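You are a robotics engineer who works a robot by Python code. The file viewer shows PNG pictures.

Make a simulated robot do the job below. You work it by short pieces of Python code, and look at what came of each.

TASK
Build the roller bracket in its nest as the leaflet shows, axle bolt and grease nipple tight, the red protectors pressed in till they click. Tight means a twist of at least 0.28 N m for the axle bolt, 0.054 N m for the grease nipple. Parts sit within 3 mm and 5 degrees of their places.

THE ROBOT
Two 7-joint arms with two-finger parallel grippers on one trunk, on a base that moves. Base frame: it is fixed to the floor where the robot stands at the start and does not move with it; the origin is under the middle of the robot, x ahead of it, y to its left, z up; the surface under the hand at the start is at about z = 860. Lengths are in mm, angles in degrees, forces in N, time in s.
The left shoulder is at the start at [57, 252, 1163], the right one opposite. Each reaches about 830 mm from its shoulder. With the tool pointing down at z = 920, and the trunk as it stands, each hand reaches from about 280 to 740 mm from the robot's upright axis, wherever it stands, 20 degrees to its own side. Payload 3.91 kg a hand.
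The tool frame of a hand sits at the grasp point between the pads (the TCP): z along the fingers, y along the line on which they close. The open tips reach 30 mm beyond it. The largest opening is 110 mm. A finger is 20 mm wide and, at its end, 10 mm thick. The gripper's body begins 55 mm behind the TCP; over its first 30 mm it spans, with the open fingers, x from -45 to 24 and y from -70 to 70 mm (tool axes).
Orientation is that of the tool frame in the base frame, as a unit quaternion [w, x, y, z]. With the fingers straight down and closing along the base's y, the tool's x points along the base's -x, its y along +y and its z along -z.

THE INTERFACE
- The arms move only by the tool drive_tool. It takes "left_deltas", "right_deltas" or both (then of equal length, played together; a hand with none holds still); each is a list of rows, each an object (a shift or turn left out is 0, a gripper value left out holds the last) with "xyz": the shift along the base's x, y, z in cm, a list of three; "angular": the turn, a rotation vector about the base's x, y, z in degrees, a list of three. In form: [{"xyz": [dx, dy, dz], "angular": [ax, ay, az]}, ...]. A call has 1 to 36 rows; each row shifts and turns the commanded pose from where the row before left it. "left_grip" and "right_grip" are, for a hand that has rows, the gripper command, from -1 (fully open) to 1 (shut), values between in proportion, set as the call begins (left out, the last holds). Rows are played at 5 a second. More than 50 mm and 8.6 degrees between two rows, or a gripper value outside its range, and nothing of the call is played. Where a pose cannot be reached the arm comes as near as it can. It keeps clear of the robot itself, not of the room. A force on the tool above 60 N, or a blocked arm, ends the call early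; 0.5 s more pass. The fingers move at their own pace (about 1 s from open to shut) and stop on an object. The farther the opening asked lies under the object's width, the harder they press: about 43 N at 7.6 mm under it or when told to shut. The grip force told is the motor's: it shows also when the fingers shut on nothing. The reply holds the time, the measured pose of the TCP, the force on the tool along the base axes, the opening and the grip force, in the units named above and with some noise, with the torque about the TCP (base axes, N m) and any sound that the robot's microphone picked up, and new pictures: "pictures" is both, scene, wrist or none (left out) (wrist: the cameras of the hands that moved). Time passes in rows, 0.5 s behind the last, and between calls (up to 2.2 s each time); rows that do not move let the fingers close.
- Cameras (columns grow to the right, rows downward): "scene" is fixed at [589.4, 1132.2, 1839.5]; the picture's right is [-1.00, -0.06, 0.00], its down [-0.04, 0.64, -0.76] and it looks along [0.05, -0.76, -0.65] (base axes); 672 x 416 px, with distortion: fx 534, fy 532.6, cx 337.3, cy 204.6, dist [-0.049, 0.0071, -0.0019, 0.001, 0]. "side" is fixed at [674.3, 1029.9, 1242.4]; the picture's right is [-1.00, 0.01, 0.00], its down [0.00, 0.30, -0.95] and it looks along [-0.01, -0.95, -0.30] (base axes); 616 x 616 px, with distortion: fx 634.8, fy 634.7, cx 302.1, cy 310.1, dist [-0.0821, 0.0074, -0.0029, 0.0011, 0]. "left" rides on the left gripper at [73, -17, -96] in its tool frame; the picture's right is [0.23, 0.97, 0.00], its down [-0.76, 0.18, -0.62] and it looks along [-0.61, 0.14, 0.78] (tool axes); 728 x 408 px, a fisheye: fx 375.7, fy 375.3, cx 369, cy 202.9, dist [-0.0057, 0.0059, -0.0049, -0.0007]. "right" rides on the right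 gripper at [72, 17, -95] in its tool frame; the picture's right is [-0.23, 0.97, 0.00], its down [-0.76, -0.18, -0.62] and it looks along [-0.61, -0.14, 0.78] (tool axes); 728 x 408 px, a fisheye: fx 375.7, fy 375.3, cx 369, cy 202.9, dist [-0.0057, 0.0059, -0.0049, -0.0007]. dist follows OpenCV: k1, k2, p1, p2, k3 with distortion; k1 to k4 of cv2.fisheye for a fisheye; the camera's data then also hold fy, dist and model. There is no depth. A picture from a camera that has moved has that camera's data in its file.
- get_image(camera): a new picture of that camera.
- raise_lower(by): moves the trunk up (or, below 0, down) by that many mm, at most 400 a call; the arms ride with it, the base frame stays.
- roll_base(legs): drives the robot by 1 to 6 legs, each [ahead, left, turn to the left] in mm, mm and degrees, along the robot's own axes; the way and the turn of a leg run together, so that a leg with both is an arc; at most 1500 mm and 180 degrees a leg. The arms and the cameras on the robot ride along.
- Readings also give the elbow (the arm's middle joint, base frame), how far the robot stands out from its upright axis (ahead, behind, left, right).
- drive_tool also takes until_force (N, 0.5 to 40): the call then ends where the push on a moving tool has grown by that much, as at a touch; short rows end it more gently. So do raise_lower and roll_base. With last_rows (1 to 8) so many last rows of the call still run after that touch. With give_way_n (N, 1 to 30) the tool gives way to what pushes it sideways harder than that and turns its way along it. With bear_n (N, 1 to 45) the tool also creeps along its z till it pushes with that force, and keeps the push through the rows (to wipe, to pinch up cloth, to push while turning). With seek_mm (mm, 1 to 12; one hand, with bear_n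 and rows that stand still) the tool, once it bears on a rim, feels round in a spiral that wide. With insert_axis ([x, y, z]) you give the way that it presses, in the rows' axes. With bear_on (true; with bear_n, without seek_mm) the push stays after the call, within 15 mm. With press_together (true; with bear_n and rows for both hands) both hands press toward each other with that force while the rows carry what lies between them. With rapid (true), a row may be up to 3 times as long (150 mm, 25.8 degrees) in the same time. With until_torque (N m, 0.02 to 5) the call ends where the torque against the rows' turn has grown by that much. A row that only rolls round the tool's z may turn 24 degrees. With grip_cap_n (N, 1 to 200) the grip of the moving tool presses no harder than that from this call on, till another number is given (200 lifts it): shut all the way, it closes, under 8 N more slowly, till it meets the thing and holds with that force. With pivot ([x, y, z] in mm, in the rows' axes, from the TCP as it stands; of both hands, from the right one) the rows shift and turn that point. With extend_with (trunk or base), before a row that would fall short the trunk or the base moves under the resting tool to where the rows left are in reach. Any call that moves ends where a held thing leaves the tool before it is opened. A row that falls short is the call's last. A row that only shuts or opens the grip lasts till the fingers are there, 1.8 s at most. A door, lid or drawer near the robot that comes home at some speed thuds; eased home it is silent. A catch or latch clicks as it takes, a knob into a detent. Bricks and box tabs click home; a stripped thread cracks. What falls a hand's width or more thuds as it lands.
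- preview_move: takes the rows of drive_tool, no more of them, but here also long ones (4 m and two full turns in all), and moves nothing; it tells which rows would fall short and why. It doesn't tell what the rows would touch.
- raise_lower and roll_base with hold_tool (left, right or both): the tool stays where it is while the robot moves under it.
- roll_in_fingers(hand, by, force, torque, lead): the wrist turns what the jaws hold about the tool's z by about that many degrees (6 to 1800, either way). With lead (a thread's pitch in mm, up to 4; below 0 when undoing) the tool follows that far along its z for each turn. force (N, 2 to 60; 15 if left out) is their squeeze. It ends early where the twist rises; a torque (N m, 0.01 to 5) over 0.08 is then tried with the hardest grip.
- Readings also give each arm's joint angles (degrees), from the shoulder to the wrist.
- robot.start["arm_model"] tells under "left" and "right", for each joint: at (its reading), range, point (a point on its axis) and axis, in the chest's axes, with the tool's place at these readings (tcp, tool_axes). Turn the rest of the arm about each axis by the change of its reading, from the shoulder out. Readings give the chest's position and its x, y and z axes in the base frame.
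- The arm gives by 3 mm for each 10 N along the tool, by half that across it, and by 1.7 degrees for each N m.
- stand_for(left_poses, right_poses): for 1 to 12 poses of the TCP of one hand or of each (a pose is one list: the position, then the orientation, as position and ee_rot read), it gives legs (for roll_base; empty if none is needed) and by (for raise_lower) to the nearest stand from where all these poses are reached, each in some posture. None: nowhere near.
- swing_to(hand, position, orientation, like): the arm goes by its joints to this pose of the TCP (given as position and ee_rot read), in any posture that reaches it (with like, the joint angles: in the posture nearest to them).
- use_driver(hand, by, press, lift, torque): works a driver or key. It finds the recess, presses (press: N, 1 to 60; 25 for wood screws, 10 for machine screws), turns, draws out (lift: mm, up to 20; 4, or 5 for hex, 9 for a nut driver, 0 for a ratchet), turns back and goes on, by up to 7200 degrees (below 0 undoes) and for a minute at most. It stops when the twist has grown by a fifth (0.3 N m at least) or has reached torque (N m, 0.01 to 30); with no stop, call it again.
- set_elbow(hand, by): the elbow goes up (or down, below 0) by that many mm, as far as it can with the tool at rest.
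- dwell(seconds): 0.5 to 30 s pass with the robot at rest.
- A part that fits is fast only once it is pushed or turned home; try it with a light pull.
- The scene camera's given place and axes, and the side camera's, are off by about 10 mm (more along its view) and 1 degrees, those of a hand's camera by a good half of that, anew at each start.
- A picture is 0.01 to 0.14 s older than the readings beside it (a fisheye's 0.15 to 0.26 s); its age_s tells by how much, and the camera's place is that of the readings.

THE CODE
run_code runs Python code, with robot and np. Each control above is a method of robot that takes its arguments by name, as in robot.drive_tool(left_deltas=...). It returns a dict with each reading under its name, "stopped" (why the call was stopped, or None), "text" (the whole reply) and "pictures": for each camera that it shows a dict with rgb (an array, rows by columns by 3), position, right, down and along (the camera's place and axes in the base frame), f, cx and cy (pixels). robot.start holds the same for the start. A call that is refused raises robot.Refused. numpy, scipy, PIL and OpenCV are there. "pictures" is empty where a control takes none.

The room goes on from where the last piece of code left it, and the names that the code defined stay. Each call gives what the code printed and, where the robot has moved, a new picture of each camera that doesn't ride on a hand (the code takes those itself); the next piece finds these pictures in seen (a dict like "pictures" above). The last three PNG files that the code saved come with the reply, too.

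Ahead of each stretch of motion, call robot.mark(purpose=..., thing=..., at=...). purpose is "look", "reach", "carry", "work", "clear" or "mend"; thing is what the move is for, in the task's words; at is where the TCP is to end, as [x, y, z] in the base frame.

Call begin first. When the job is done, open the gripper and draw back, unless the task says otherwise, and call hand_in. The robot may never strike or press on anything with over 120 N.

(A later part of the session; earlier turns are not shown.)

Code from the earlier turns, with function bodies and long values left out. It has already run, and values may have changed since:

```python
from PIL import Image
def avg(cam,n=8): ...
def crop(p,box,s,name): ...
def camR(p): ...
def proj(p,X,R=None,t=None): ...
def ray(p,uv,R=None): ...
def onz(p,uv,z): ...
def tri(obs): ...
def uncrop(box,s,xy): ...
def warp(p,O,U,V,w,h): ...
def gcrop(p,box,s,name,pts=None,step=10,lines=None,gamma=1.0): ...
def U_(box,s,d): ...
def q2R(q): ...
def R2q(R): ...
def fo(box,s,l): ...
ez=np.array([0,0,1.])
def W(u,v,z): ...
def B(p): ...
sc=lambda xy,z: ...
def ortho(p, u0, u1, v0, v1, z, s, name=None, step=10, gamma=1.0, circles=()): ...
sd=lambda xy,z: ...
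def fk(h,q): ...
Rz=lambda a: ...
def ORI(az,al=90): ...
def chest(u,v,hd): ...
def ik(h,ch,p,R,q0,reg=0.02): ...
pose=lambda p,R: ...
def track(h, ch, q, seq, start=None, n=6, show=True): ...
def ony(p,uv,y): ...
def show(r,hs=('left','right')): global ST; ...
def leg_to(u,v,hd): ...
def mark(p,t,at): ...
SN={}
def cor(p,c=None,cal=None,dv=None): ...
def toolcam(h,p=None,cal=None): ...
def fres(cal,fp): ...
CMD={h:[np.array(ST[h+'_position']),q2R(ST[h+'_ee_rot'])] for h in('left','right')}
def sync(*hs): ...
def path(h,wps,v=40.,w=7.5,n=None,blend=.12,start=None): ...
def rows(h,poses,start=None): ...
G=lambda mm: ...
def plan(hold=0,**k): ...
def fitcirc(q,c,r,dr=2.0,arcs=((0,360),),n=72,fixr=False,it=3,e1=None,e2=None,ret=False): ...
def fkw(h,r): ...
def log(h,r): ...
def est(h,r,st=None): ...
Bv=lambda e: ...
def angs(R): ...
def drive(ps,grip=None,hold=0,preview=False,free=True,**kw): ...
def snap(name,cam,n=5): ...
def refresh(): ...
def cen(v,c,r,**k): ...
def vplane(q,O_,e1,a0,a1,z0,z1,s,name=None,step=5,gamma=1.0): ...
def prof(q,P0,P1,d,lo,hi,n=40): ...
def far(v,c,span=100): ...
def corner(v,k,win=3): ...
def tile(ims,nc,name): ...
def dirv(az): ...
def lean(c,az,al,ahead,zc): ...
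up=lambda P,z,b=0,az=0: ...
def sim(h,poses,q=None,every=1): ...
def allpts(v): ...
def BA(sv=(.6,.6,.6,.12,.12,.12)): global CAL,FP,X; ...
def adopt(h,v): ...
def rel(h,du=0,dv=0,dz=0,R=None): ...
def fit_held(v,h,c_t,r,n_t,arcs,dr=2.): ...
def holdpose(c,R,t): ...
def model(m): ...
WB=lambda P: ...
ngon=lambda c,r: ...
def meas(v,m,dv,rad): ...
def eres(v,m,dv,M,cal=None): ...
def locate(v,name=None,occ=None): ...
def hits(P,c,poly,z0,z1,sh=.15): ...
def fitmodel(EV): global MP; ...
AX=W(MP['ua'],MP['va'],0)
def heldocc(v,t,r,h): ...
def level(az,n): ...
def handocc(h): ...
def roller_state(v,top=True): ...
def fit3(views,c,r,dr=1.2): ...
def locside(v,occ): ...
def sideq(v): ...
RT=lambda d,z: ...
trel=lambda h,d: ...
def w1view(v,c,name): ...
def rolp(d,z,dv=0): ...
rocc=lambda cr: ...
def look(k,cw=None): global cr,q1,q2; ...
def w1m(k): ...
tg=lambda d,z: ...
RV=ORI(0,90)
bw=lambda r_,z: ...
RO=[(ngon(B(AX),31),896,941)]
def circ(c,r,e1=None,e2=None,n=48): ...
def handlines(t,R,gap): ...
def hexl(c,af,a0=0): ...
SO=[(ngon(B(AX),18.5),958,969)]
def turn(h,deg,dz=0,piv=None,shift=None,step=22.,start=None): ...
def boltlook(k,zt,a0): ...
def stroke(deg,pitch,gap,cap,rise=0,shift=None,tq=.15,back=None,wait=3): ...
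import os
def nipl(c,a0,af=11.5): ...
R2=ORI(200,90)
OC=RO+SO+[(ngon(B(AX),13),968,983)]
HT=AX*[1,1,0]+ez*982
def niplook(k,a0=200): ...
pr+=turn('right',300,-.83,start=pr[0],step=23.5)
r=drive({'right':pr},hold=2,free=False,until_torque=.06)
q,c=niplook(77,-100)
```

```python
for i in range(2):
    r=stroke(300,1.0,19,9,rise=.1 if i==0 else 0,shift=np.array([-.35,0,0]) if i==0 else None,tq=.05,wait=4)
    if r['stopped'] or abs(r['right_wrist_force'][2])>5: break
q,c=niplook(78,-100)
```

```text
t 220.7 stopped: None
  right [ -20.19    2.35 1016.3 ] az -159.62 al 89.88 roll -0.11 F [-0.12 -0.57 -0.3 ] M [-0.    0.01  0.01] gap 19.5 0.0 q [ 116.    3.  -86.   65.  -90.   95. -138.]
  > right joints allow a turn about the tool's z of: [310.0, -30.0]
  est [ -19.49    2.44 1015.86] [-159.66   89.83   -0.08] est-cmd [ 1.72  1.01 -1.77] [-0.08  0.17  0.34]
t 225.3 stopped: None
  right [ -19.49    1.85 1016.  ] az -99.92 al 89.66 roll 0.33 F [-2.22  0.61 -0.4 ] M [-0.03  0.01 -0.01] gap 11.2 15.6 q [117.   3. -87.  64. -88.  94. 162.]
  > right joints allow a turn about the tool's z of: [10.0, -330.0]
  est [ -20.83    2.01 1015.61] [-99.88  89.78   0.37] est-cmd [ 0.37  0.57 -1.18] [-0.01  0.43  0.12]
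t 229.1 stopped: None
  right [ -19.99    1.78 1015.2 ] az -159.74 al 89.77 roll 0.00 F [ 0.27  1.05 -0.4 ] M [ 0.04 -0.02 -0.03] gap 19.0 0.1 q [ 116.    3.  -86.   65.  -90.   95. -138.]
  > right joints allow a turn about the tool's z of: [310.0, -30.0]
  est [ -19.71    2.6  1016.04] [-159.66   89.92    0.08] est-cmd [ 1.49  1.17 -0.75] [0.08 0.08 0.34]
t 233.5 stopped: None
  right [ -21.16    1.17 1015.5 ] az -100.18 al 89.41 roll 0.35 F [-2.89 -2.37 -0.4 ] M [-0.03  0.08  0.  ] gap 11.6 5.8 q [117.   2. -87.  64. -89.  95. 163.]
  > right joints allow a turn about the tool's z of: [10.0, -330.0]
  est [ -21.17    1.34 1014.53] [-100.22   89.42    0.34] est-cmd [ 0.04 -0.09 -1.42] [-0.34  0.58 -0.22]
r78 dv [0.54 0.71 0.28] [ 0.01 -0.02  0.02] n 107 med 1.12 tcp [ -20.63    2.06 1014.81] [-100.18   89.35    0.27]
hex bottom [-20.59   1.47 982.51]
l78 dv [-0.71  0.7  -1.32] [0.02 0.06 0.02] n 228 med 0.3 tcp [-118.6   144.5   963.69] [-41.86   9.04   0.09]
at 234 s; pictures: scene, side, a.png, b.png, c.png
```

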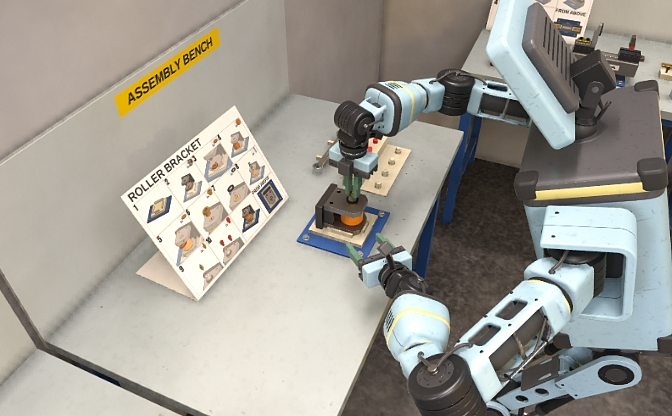

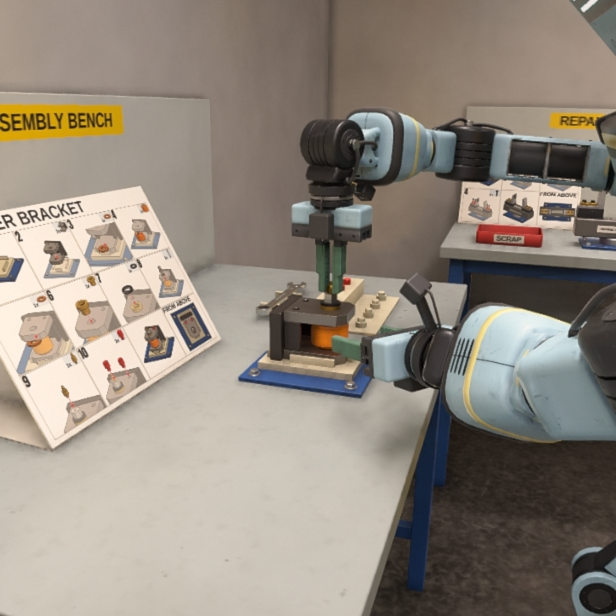

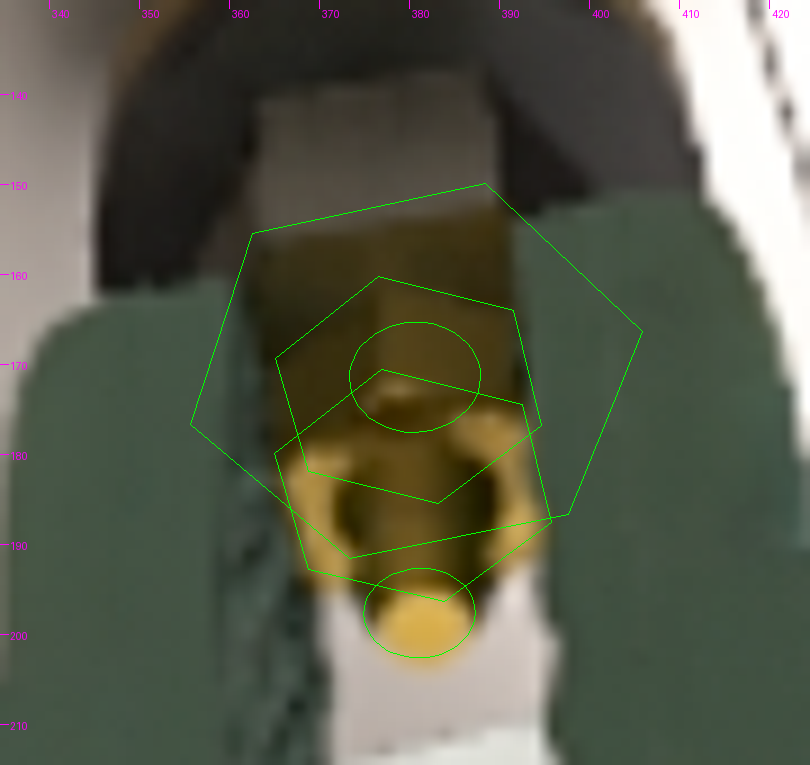

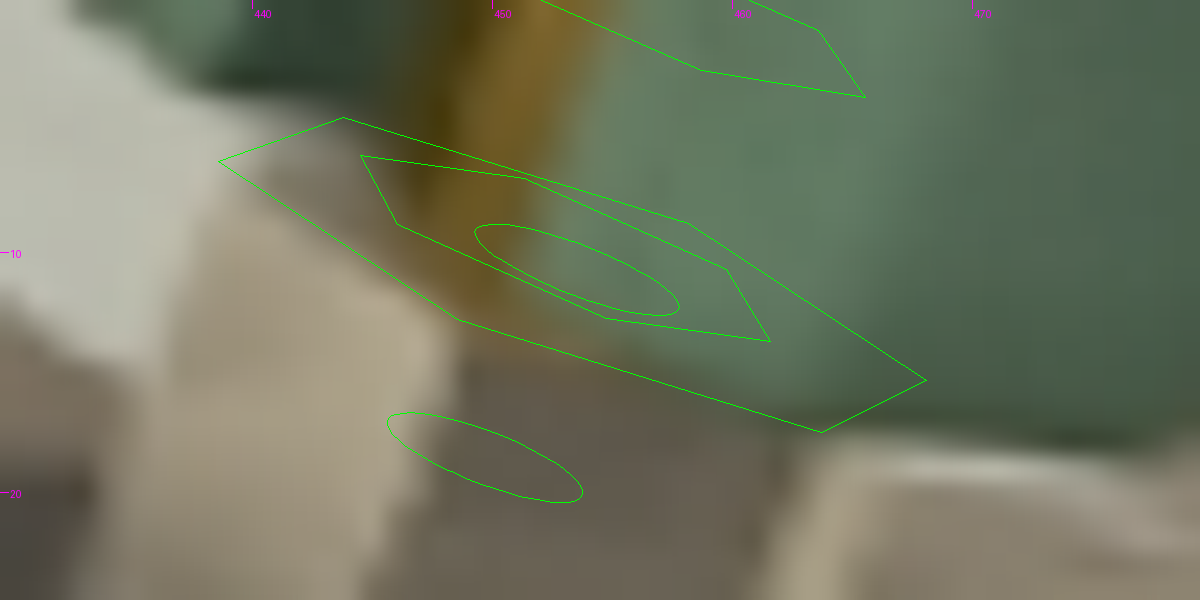

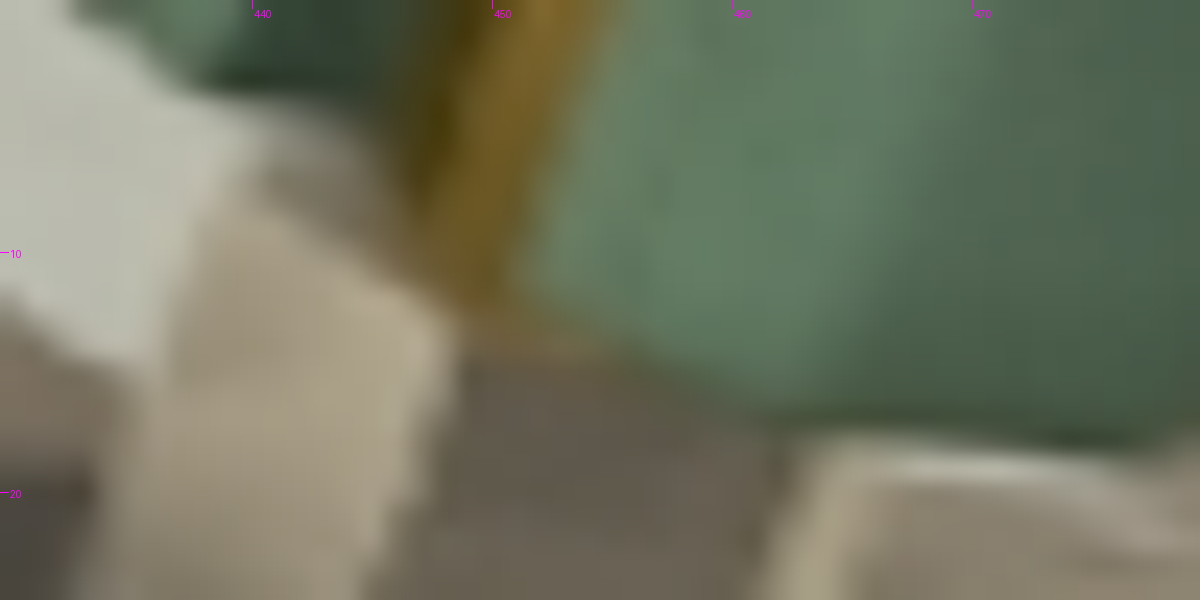

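```python
def slowstroke(rise=0,shift=None):
    pb=[tuple(CMD['right'])]*2+turn('right',-300,rise,None,shift,step=23.5)
    r=drive({'right':pb},grip={'right':19},free=False)
    r=drive({'right':[]},grip={'right':0},grip_cap_n=9,hold=1,free=False)
    return drive({'right':turn('right',300,-.83,step=10.5)},free=False,until_torque=.035)
r=slowstroke(1.0,np.array([-.3,-.2,0]))
q,c=niplook(79,angs(CMD['right'][1])[0])
```

```text
t 237.4 stopped: None
  right [ -20.19    2.35 1015.6 ] az -159.74 al 89.66 roll 0.00 F [-0.73  0.28  0.1 ] M [-0.03 -0.02 -0.02] gap 18.6 0.0 q [ 116.    2.  -86.   64.  -90.   95. -138.]
  > right joints allow a turn about the tool's z of: [310.0, -30.0]
  est [ -19.65    1.84 1015.58] [-159.76   89.67    0.09] est-cmd [ 1.77  0.7  -1.38] [0.08 0.33 0.24]
t 238.4 stopped: None
  right [ -20.15    1.94 1015.6 ] az -159.74 al 89.66 roll 0.00 F [-0.25 -0.19 -0.3 ] M [-0.03 -0.01  0.03] gap 11.4 9.4 q [ 116.    2.  -86.   64.  -90.   95. -138.]
  > left_mean force: [0.03, 0.13, 0.05]
  > right_mean force: [-0.26, -0.06, -0.02]
  > right joints allow a turn about the tool's z of: [310.0, -30.0]
  est [ -19.78    1.45 1015.56] [-159.66   89.59    0.02] est-cmd [ 1.65  0.31 -1.39] [0.01 0.41 0.34]
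t 242.8 stopped: stopped in row 18 (right hand): the torque grew by the amount asked; the commanded pose is now the measured one
  right [ -22.01    1.19 1014.9 ] az 36.14 al 90.34 roll -0.05 F [-0.24 -0.82 -0.6 ] M [-0.01 -0.01 -0.02] gap 11.4 10.0 q [116.   3. -86.  65. -89.  95.  27.]
  > right joints allow a turn about the tool's z of: [140.0, -190.0]
  > stopped in row 18 (right hand): the torque grew by the amount asked; the commanded pose is now the measured one
  est [ -21.98    0.58 1014.49] [36.06 90.28 -0.02] est-cmd [-0.55 -0.57 -1.63] [  0.3    0.21 136.06]
r79 dv [-0.03 -1.6   0.44] [-0.02  0.   -0.02] n 60 med 1.25 tcp [ -22.     -1.03 1014.94] [36.06 90.23 -0.07]
hex bottom [-22.15  -0.71 982.64]
l79 dv [-0.55  1.01 -1.59] [0.03 0.05 0.03] n 231 med 0.33 tcp [-118.49  144.59  963.64] [-41.87   9.02   0.09]
at 243 s; pictures: scene, side, a.png, b.png, c.png
```

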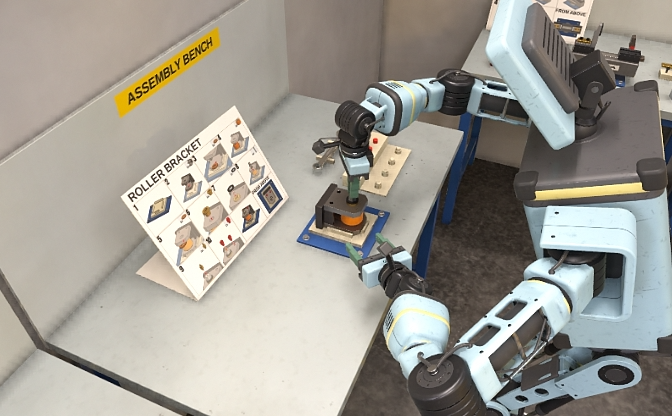

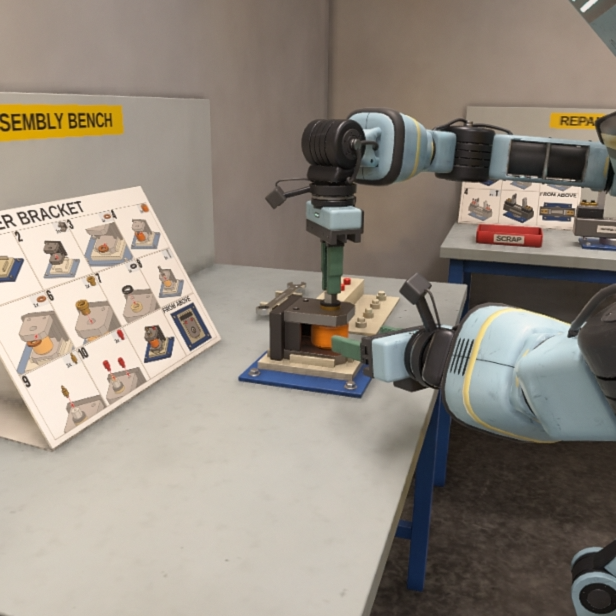

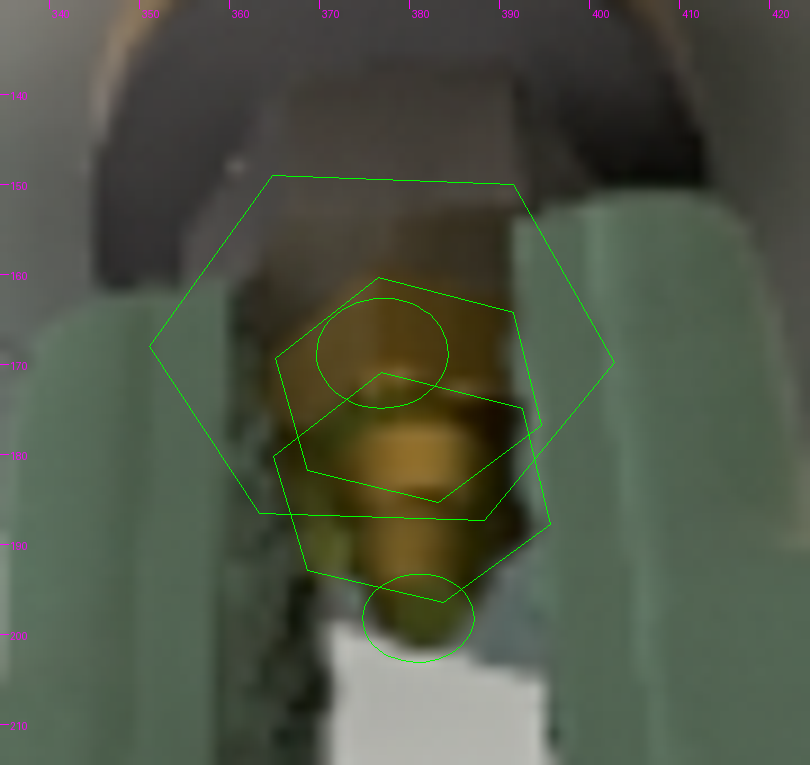

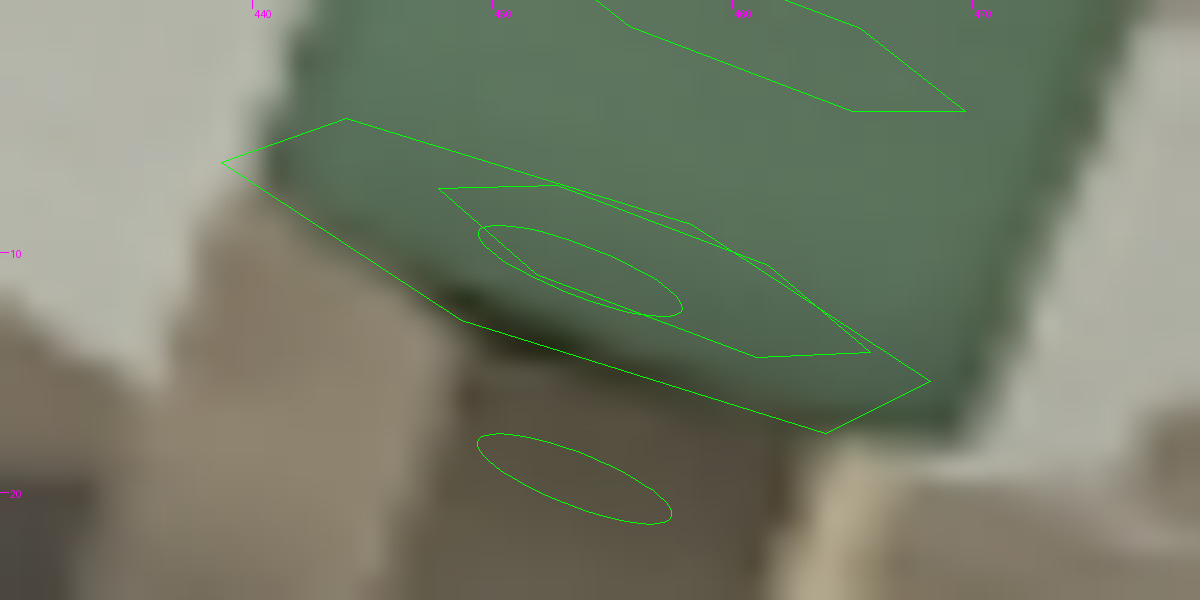

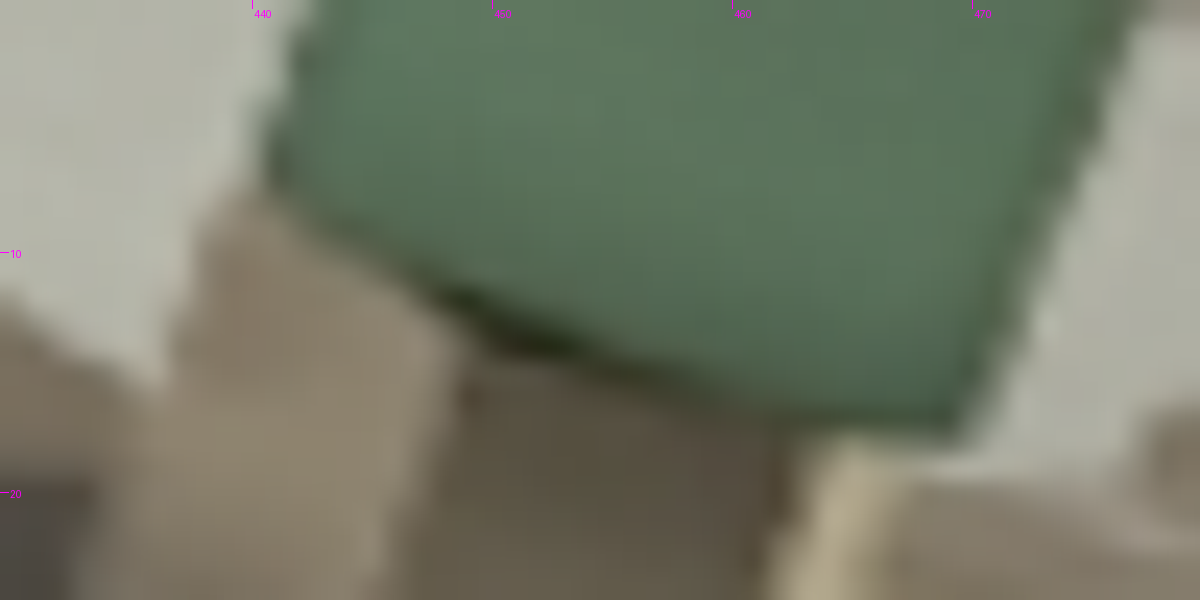

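```python
a0=angs(CMD['right'][1])[0]
r=drive({'right':[tuple(CMD['right'])]*2+turn('right',24,-.05,step=1.2)},grip={'right':0},grip_cap_n=20,free=False,until_torque=.075)
print(a0-angs(est('right',r)[1])[0]); print(r['text'])
```

```text
t 245.7 stopped: stopped in row 7 (right hand): the torque grew by the amount asked; the commanded pose is now the measured one
  right [ -22.2     1.12 1014.9 ] az 31.74 al 89.77 roll 0.03 F [-0.12 -0.25  1.2 ] M [-0.02  0.02 -0.01] gap 10.9 18.7 q [116.   3. -86.  66. -89.  94.  31.]
  > right joints allow a turn about the tool's z of: [140.0, -200.0]
  > stopped in row 7 (right hand): the torque grew by the amount asked; the commanded pose is now the measured one
  est [ -22.29    0.81 1014.4 ] [31.74 89.91  0.04] est-cmd [-0.32  0.24 -0.04] [ 0.07 -0.36 19.68]
4.32181127666658
time_s: 245.7
left_position: [572.3, 265.8, 964.1]
left_ee_rot: [0.329, 0.657, -0.385, 0.559]
left_wrist_force: [0.2, -0.2, -0.2]
left_moment: [-0.01, 0.04, -0.02]
left_finger_gap: 67.8
left_finger_force: 0.1
left_joint angles: [97.8, 66.9, -108.5, 131.5, -45.4, -29.5, -65.5]
left_elbow: [450.2, 712.1, 1113.6]
right_position: [616.4, 99.5, 1014.9]
right_ee_rot: [0.0, 0.994, 0.111, 0.002]
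right_wrist_force: [-0.2, -0.2, 1.2]
right_moment: [-0.01, 0.02, -0.01]
right_finger_gap: 10.9
right_finger_force: 18.7
right_joint angles: [116.5, 3.2, -86.5, 65.9, -89.3, 94.3, 31.4]
right_elbow: [375.0, -93.1, 1181.7]
right joints allow a turn about the tool's z of: [140.0, -200.0]
trunk travel left (down, up): [-425.0, 89.0]
robot x, y, heading: [84.1, 260.7, -18.6]
stands out: [654.0, 280.0, 616.0, 314.0]
chest position: [118.9, 248.4, 1172.8]
chest axes: [[0.8654, -0.2921, -0.4071], [0.3198, 0.9475, 0.0], [0.3858, -0.1302, 0.9134]]
stopped in row 7 (right hand): the torque grew by the amount asked; the commanded pose is now the measured one
at 246 s; pictures: scene, side
```

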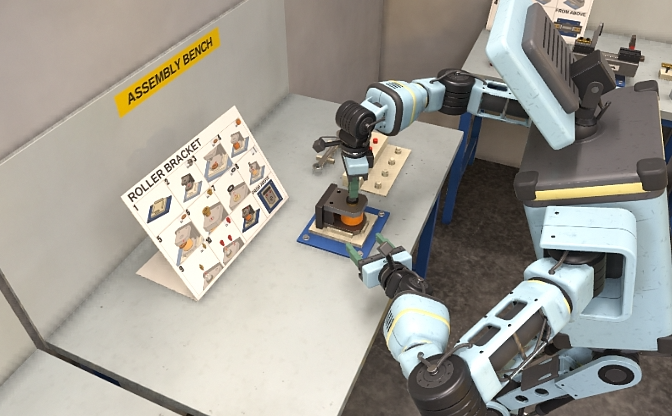

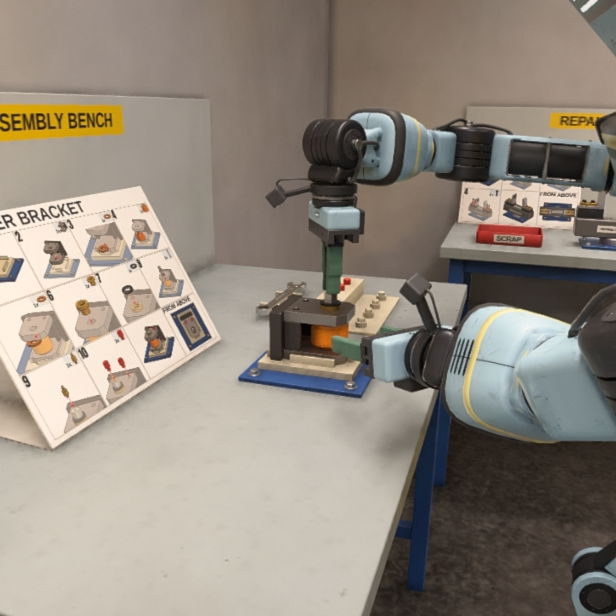

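```python
r=drive({'right':turn('right',2.2,0,step=.9)},free=False,until_torque=.16)
ms=[r['right_moment'][2]]
for i in range(3):
    r=robot.dwell(seconds=.5); ms.append(r['right_moment'][2])
show(r,['right']); print(ms,np.mean(ms))
```

```text
t 247.2 stopped: None
  right [ -22.2     1.12 1014.9 ] az 29.78 al 90.01 roll 0.11 F [ 0.48 -0.15  0.  ] M [-0.01 -0.03  0.07] gap 10.9 18.4 q [116.   3. -86.  66. -89.  94.  34.]
  > right joints allow a turn about the tool's z of: [140.0, -200.0]
  est [ -22.38    0.78 1014.53] [29.65 89.9   0.04] est-cmd [-0.09 -0.04  0.13] [-0.  -0.   0.1]
t 248.7 stopped: None
  right [ -22.2     1.12 1014.9 ] az 29.44 al 89.90 roll 0.12 F [-0.06 -0.13 -0.1 ] M [0.04 0.01 0.04] gap 10.9 18.7 q [116.   3. -86.  66. -89.  94.  34.]
  > left_mean force: [-0.25, 0.16, 0.0]
  > right_mean force: [-0.26, 0.03, 0.2]
[0.07, 0.06, 0.05, 0.04] 0.055
at 249 s; pictures: scene, side
```

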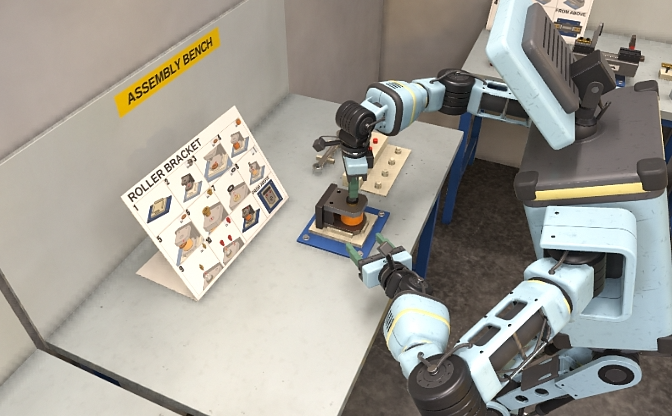

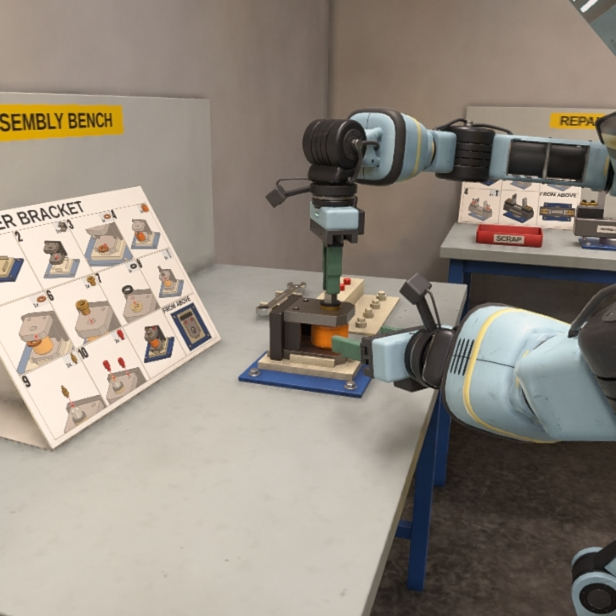

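```python
r=drive({'right':turn('right',3.5,0,step=1.2)},free=False,until_torque=.1)
ms=[r['right_moment'][2]]
for i in range(3):
    r=robot.dwell(seconds=.5); ms.append(r['right_moment'][2])
show(r,['right']); print(ms,np.mean(ms))
```

```text
t 249.8 stopped: None
  right [ -22.23    1.22 1014.9 ] az 26.22 al 89.89 roll 0.12 F [-0.4  -0.67  0.5 ] M [0.02 0.01 0.12] gap 10.9 18.6 q [116.   3. -86.  66. -89.  94.  37.]
  > right joints allow a turn about the tool's z of: [130.0, -200.0]
  est [ -22.31    0.81 1014.42] [26.25 89.9   0.04] est-cmd [-0.01 -0.    0.02] [-0.  -0.   0.2]
t 251.3 stopped: None
  right [ -22.23    1.22 1014.9 ] az 26.11 al 89.89 roll 0.12 F [ 0.16 -0.16  0.  ] M [ 0.02 -0.    0.04] gap 10.9 18.8 q [116.   3. -86.  66. -89.  94.  37.]
  > left_mean force: [0.0, 0.26, -0.01]
  > right_mean force: [0.3, 0.54, 0.25]
[0.12, 0.05, 0.04, 0.04] 0.0625
at 251 s; pictures: scene, side
```

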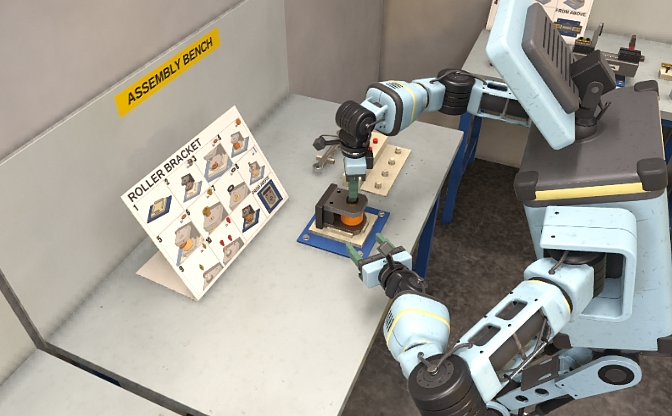

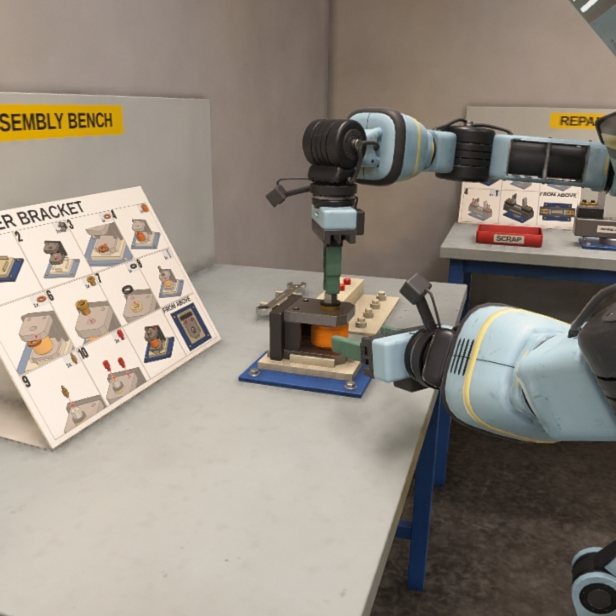

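```python
CMD['right'][0]=W(-21.1,1.0,1015.3)
PR1=W(42.4,-308.9,909); PR2=W(42.3,-358.8,909)
Ph=(PR1+ez*35,RV); P0=tuple(CMD['right'])
pr=[P0,P0,up(P0,7),up(P0,23)]+path('right',[up(P0,29),(W(-6,-70,1040),ORI(20,90)),(W(39,-285,985),RV),up(Ph,16),Ph],v=42,blend=.04,start=up(P0,23))
drive({'right':pr},hold=2,preview=True)
mark('reach','red protector',PR1+ez*22.5)
r=drive({'right':pr},grip={'right':28},hold=3,free=False)
snap('r80','right'); snap('l80','left'); snap('s80','side')
q=cor(SN['r80'])
f=fitcirc(q,PR1,7.7,dr=3,arcs=((80,280),),n=160,it=4); print(B(f[0]),f[1:],q['Rt'].T@(f[0]-q['t']))
gcrop(SN['r80'],(330,120,430,210),9,'a.png',lines=[proj(q,l) for l in[circ(f[0],f[1]),circ(f[0]-ez*10,f[1])]])
q2=locate('l80',None,occ=OC)
gcrop(SN['l80'],(425,0,495,40),18,'b.png',gamma=.8)
Image.fromarray(SN['r80']['rgb']).resize((1456,816),Image.BICUBIC).save('c.png')
```

```text
17 rows: every row is in reach
t 255.2 stopped: None
  right [  40.64 -310.07  942.9 ] az -0.00 al 89.87 roll 0.09 F [-0.72 -0.36 -0.9 ] M [-0.02  0.    0.01] gap 27.8 0.0 q [109.  37. -87.  68. -94.  89.  32.]
  > left_mean force: [-0.09, -0.03, 0.37]
  > right_mean force: [0.1, 0.15, -0.22]
  > right joints allow a turn about the tool's z of: [140.0, -200.0]
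  est [  40.91 -309.64  943.76] [-0.12 89.91 -0.02] est-cmd [-1.49 -0.74 -0.24] [-0.01 -0.09 -0.12]
[  41.83 -308.72  909.  ] (np.float64(8.045500506864638), 0.10445783794087227) [ 0.87 -0.91 34.76]
l80 dv [-0.36  1.18 -1.23] [0.06 0.07 0.04] n 233 med 0.25 tcp [-118.5   144.74  963.97] [-41.87   9.05   0.1 ]
at 255 s; pictures: scene, side, a.png, b.png, c.png
```

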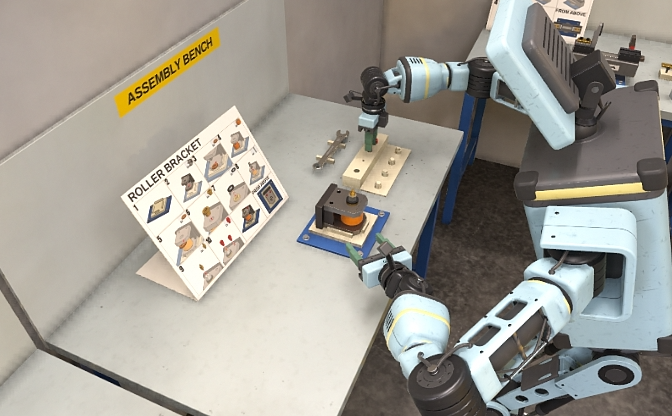

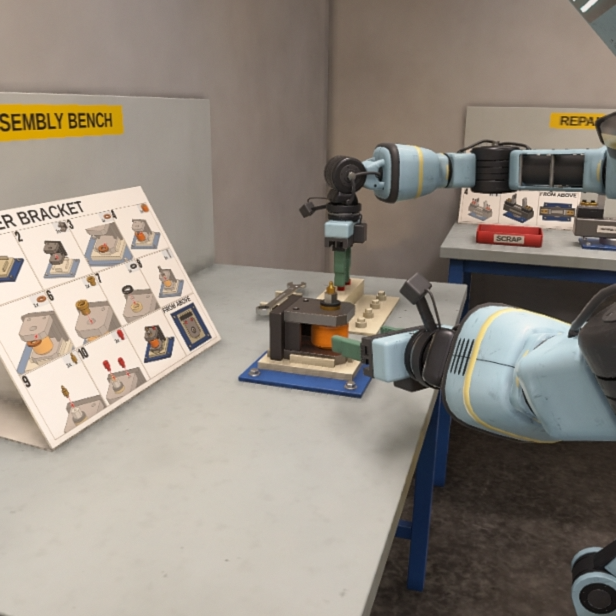

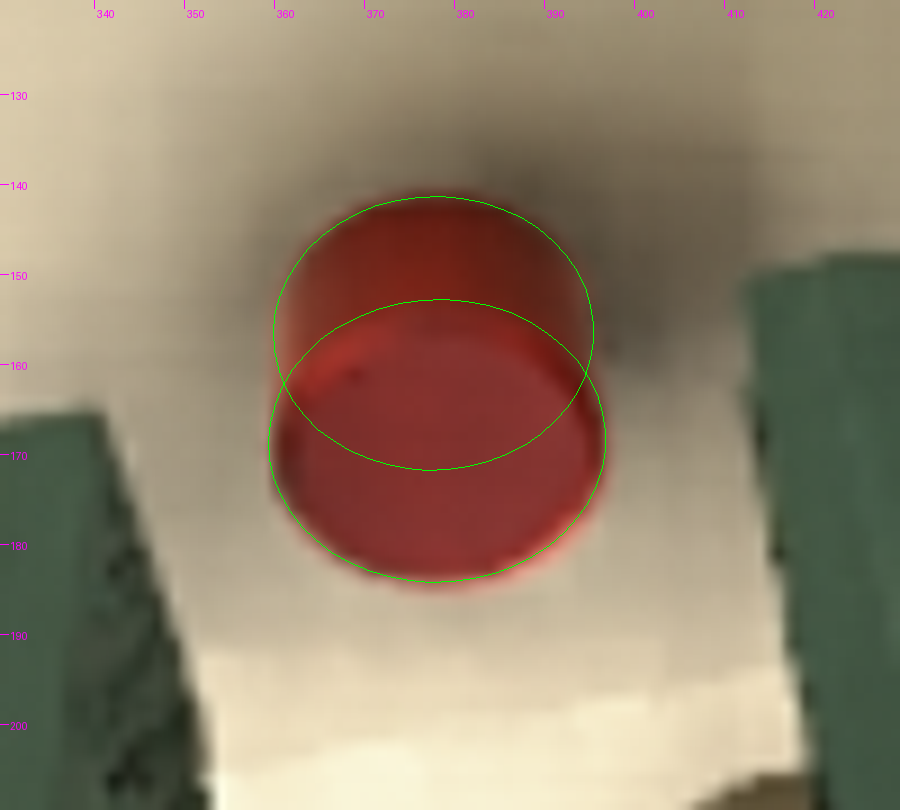

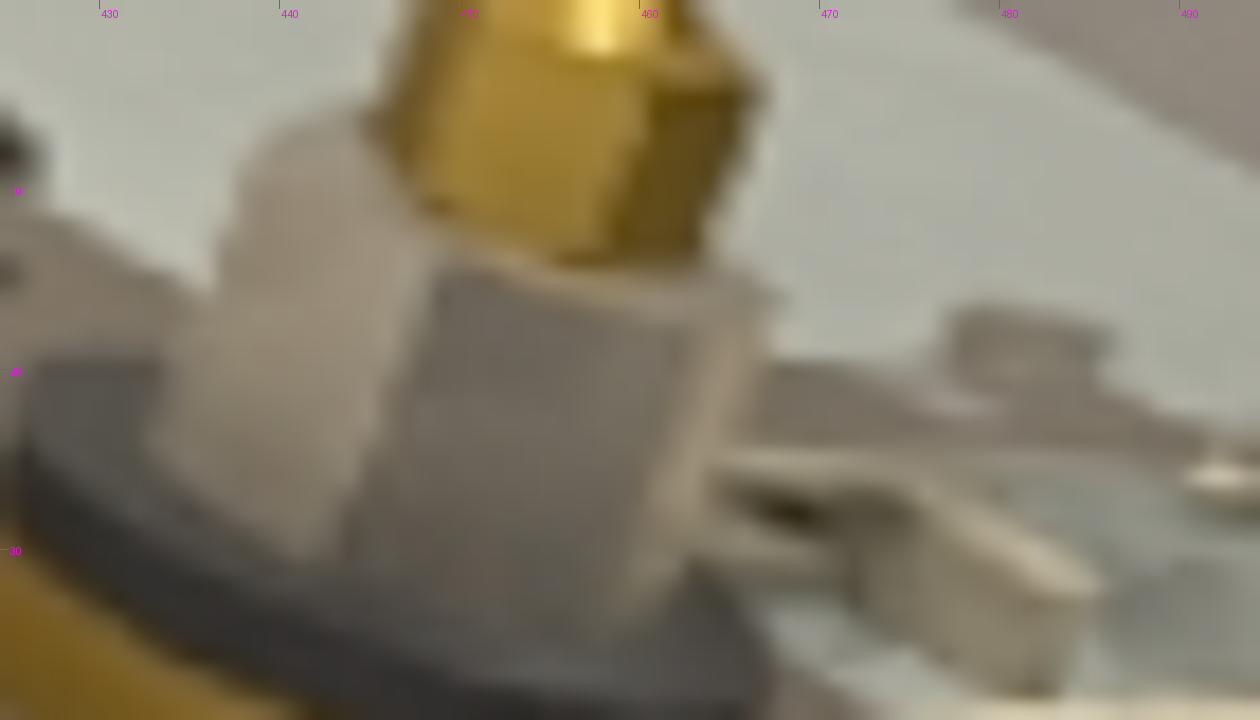

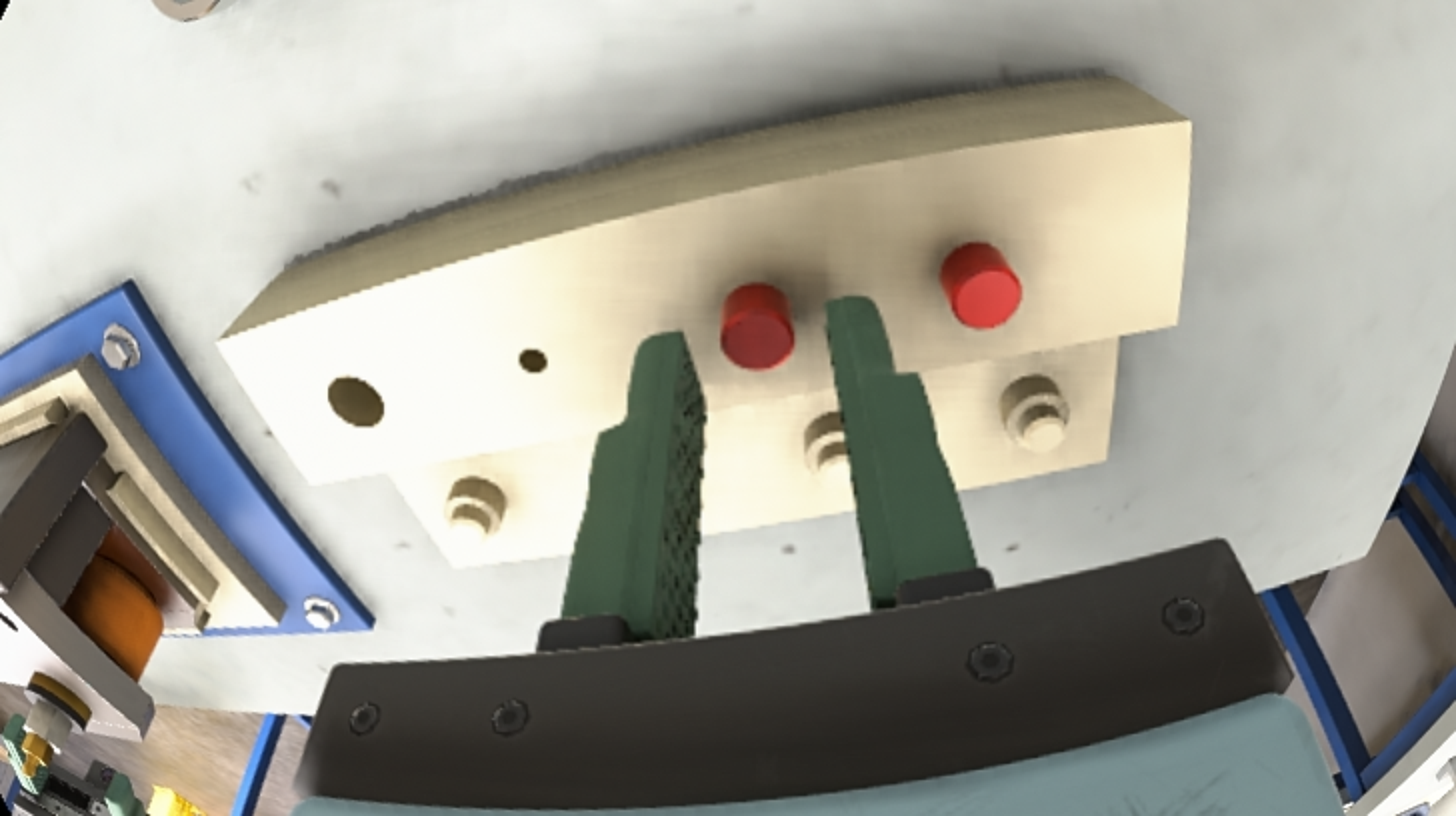

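```python
for zb in(898,899,900):
    f1=fitcirc(q,W(41.8,-198.7,zb),8.7,dr=3,n=120,it=4); f2=fitcirc(q,W(41.8,-308.7,zb+10),8,dr=2,arcs=((80,280),),n=160); f3=fitcirc(q,W(41.8,-358.7,zb+10),8,dr=2,arcs=((130,290),),n=160)
    print(zb,B(f1[0]),B(f2[0]),B(f3[0]),np.linalg.norm((f1[0]-f2[0])[:2]),np.linalg.norm((f1[0]-f3[0])[:2]))
CMD['right']=[q['t'].copy(),q['Rt'].copy()]
Pg=(q['t']+q['Rt']@np.array([.8,-.7,11.5]),RV)
r=drive({'right':path('right',[Pg],v=5)},grip={'right':23},free=False)
r=drive({'right':[]},grip={'right':0},hold=1,free=False,grip_cap_n=30)
snap('r81','right'); q=cor(SN['r81'])
f=fitcirc(q,q['t']+q['Rt']@np.array([0,-.2,23]),8,dr=2,arcs=((115,245),),n=200,fixr=True); pt=q['Rt'].T@(f[0]-q['t']); print(B(f[0]),f[1:],pt)
for zb in(32,33,34):
    zz=q['t'][2]-zb
    f1=fitcirc(q,W(41.8,-198.7,zz),8.7,dr=3,n=120,it=4); f3=fitcirc(q,W(41.8,-358.7,zz+10),8,dr=2.5,arcs=((130,290),),n=160,it=4)
    print(zb,np.linalg.norm((f1[0]-f3[0])[:2]))
gcrop(SN['r81'],(330,130,430,220),9,'a.png',lines=[proj(q,l) for l in[circ(f[0],8),circ(f[0]-ez*10,8)]])
```

```text
898 [  41.85 -197.82  898.  ] [  41.2  -308.59  908.  ] [  40.77 -359.36  908.  ] 110.77348664667845 161.5431366293626
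899 [  42.44 -198.7   899.  ] [  41.84 -308.72  909.  ] [  41.41 -359.11  909.  ] 110.02558189056818 160.41657273850146
900 [  43.03 -199.57  900.  ] [  42.47 -308.84  910.  ] [  42.06 -358.87  910.  ] 109.27648224520733 159.30088515718
t 256.3 stopped: None
  right [  40.27 -307.77  932.8 ] az -0.00 al 89.87 roll 0.09 F [0.25 0.51 0.3 ] M [-0.03 -0.   -0.05] gap 23.1 0.1 q [108.  36. -87.  68. -94.  88.  32.]
  > right joints allow a turn about the tool's z of: [140.0, -200.0]
  est [  42.04 -309.58  932.64] [-0.18 89.86  0.01] est-cmd [ 0.32 -0.64  0.38] [-0.06 -0.13 -0.18]
t 257.9 stopped: None
  right [  40.21 -307.89  932.9 ] az 0.13 al 89.87 roll 0.09 F [ 0.35 -0.41  0.  ] M [ 0.01 -0.03  0.03] gap 14.7 25.1 q [108.  36. -87.  68. -94.  88.  31.]
  > left_mean force: [0.1, -0.05, 0.01]
  > right_mean force: [0.08, 0.01, -0.02]
  > right joints allow a turn about the tool's z of: [140.0, -200.0]
  est [  41.72 -309.09  932.7 ] [ 0.21 89.85  0.  ] est-cmd [-0.01 -0.15  0.44] [-0.05 -0.14  0.21]
[  41.67 -308.55  909.7 ] (8, 0.14658710557297727) [-0.08 -0.52 23.  ]
32 158.6054273994181
33 159.82001591972664
34 161.03141231588543
at 258 s; pictures: scene, side, a.png
```

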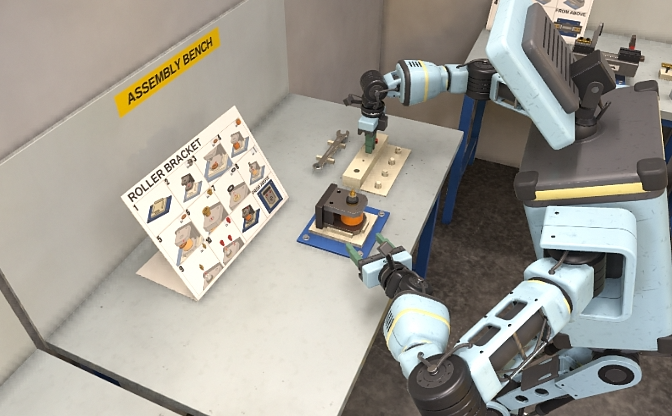

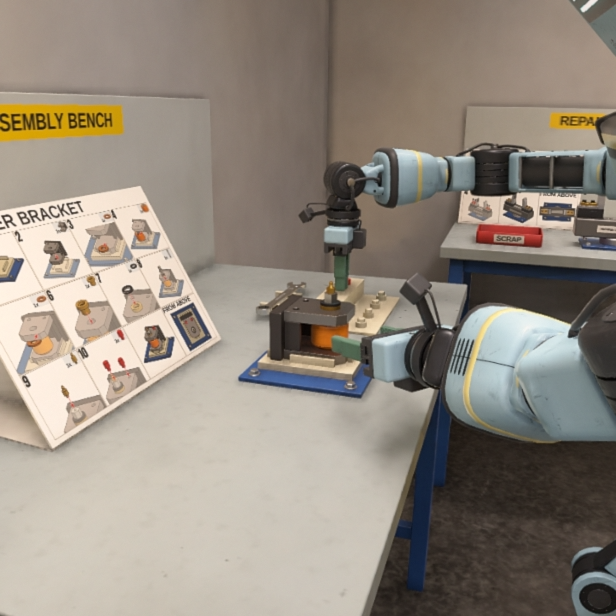

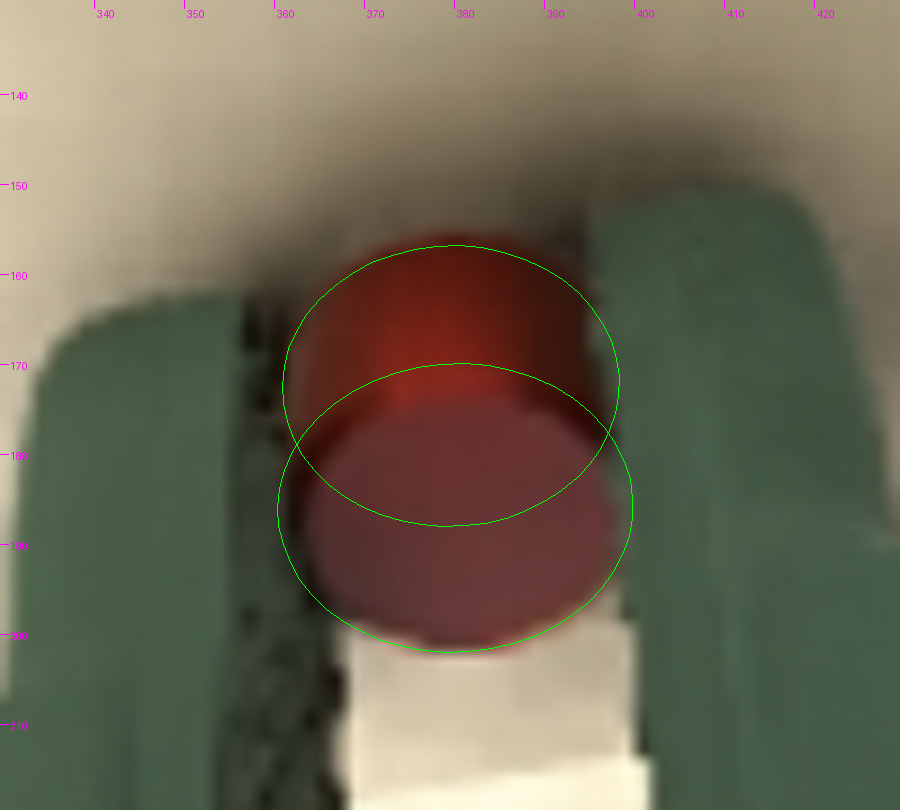

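```python
pt=np.array([.25,-.3,33.1])
H1=W(27.0,25.1,958); H2=W(27.0,-23.0,958)
CMD['right'][0]=q['t'].copy()
Ph=holdpose(H1+ez*19,RV,pt); P0=rel('right',0,0,19)
pr=[rel('right',0,0,5),P0]+path('right',[rel('right',0,0,32),(W(37,-215,1003),RV),(W(29,-70,1024),RV),up(Ph,9),Ph],v=42,blend=.04,start=P0)
drive({'right':pr},hold=2,preview=True)
mark('carry','red protector',H1+ez*33)
r=drive({'right':pr},hold=3,free=False)
OC=RO+SO+[(ngon(B(AX),13),968,983),(ngon(B(AX),8),982,1001)]
def prolook(k,H,extra=[],Ls=12):
    snap('r%d'%k,'right'); snap('l%d'%k,'left'); snap('s%d'%k,'side')
    oc=OC+extra+heldocc('r%d'%k,pt-[0,0,12],8,26)
    q=locate('r%d'%k,'c.png',occ=oc)
    c=q['t']+q['Rt']@pt; print('head bottom',B(c),'off',Bv(c-H))
    LL=[circ(c,8),circ(c+ez*12,7),circ(c+q['Rt'][:,2]*Ls,5),circ(H,5.2)]
    gcrop(SN['r%d'%k],(330,120,430,210),9,'a.png',lines=[proj(q,l) for l in LL],gamma=.7)
    q2=locate('l%d'%k,None,occ=oc+handocc('right')); uv=proj(q2,H).astype(int)
    gcrop(SN['l%d'%k],(uv[0]-30,0,uv[0]+30,26),20,'t.png',gamma=.7,lines=[proj(q2,l) for l in LL]); a=Image.open('t.png').copy()
    gcrop(SN['s%d'%k],(275,275,335,305),20,'t.png',gamma=.7,lines=[proj(sideq('s%d'%k),l) for l in LL]); b=Image.open('t.png').copy(); os.remove('t.png')
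    im=Image.new('RGB',(1200,1120)); im.paste(a,(0,0)); im.paste(b,(0,520)); im.save('b.png')
    return q,c
q,c=prolook(82,H1)
```

```text
15 rows: every row is in reach
t 261.2 stopped: None
  right [  27.03   24.95 1009.3 ] az 0.13 al 89.87 roll 0.09 F [ 0.54 -0.03 -1.  ] M [ 0.02 -0.03  0.01] gap 14.7 25.2 q [116. -10. -86.  38. -92.  94.  48.]
  > left_mean force: [-0.03, -0.01, 0.0]
  > right_mean force: [0.25, 0.24, -0.23]
  > right joints allow a turn about the tool's z of: [120.0, -220.0]
  est [  26.45   25.72 1009.06] [ 0.17 89.88 -0.1 ] est-cmd [-0.3   0.92 -1.04] [ 0.05 -0.15  0.17]
r82 dv [ 0.83 -0.94 -0.07] [-0.03  0.04  0.04] n 99 med 0.2 tcp [  27.28   24.78 1008.99] [ 0.2  89.9  -0.07]
head bottom [ 27.59  25.12 975.9 ] off [ 0.59  0.02 17.9 ]
l82 dv [-0.5   0.66 -0.93] [0.03 0.05 0.01] n 223 med 0.32 tcp [-118.34  144.44  963.66] [-41.89   9.03   0.14]
at 261 s; pictures: scene, side, c.png, a.png, b.png
```

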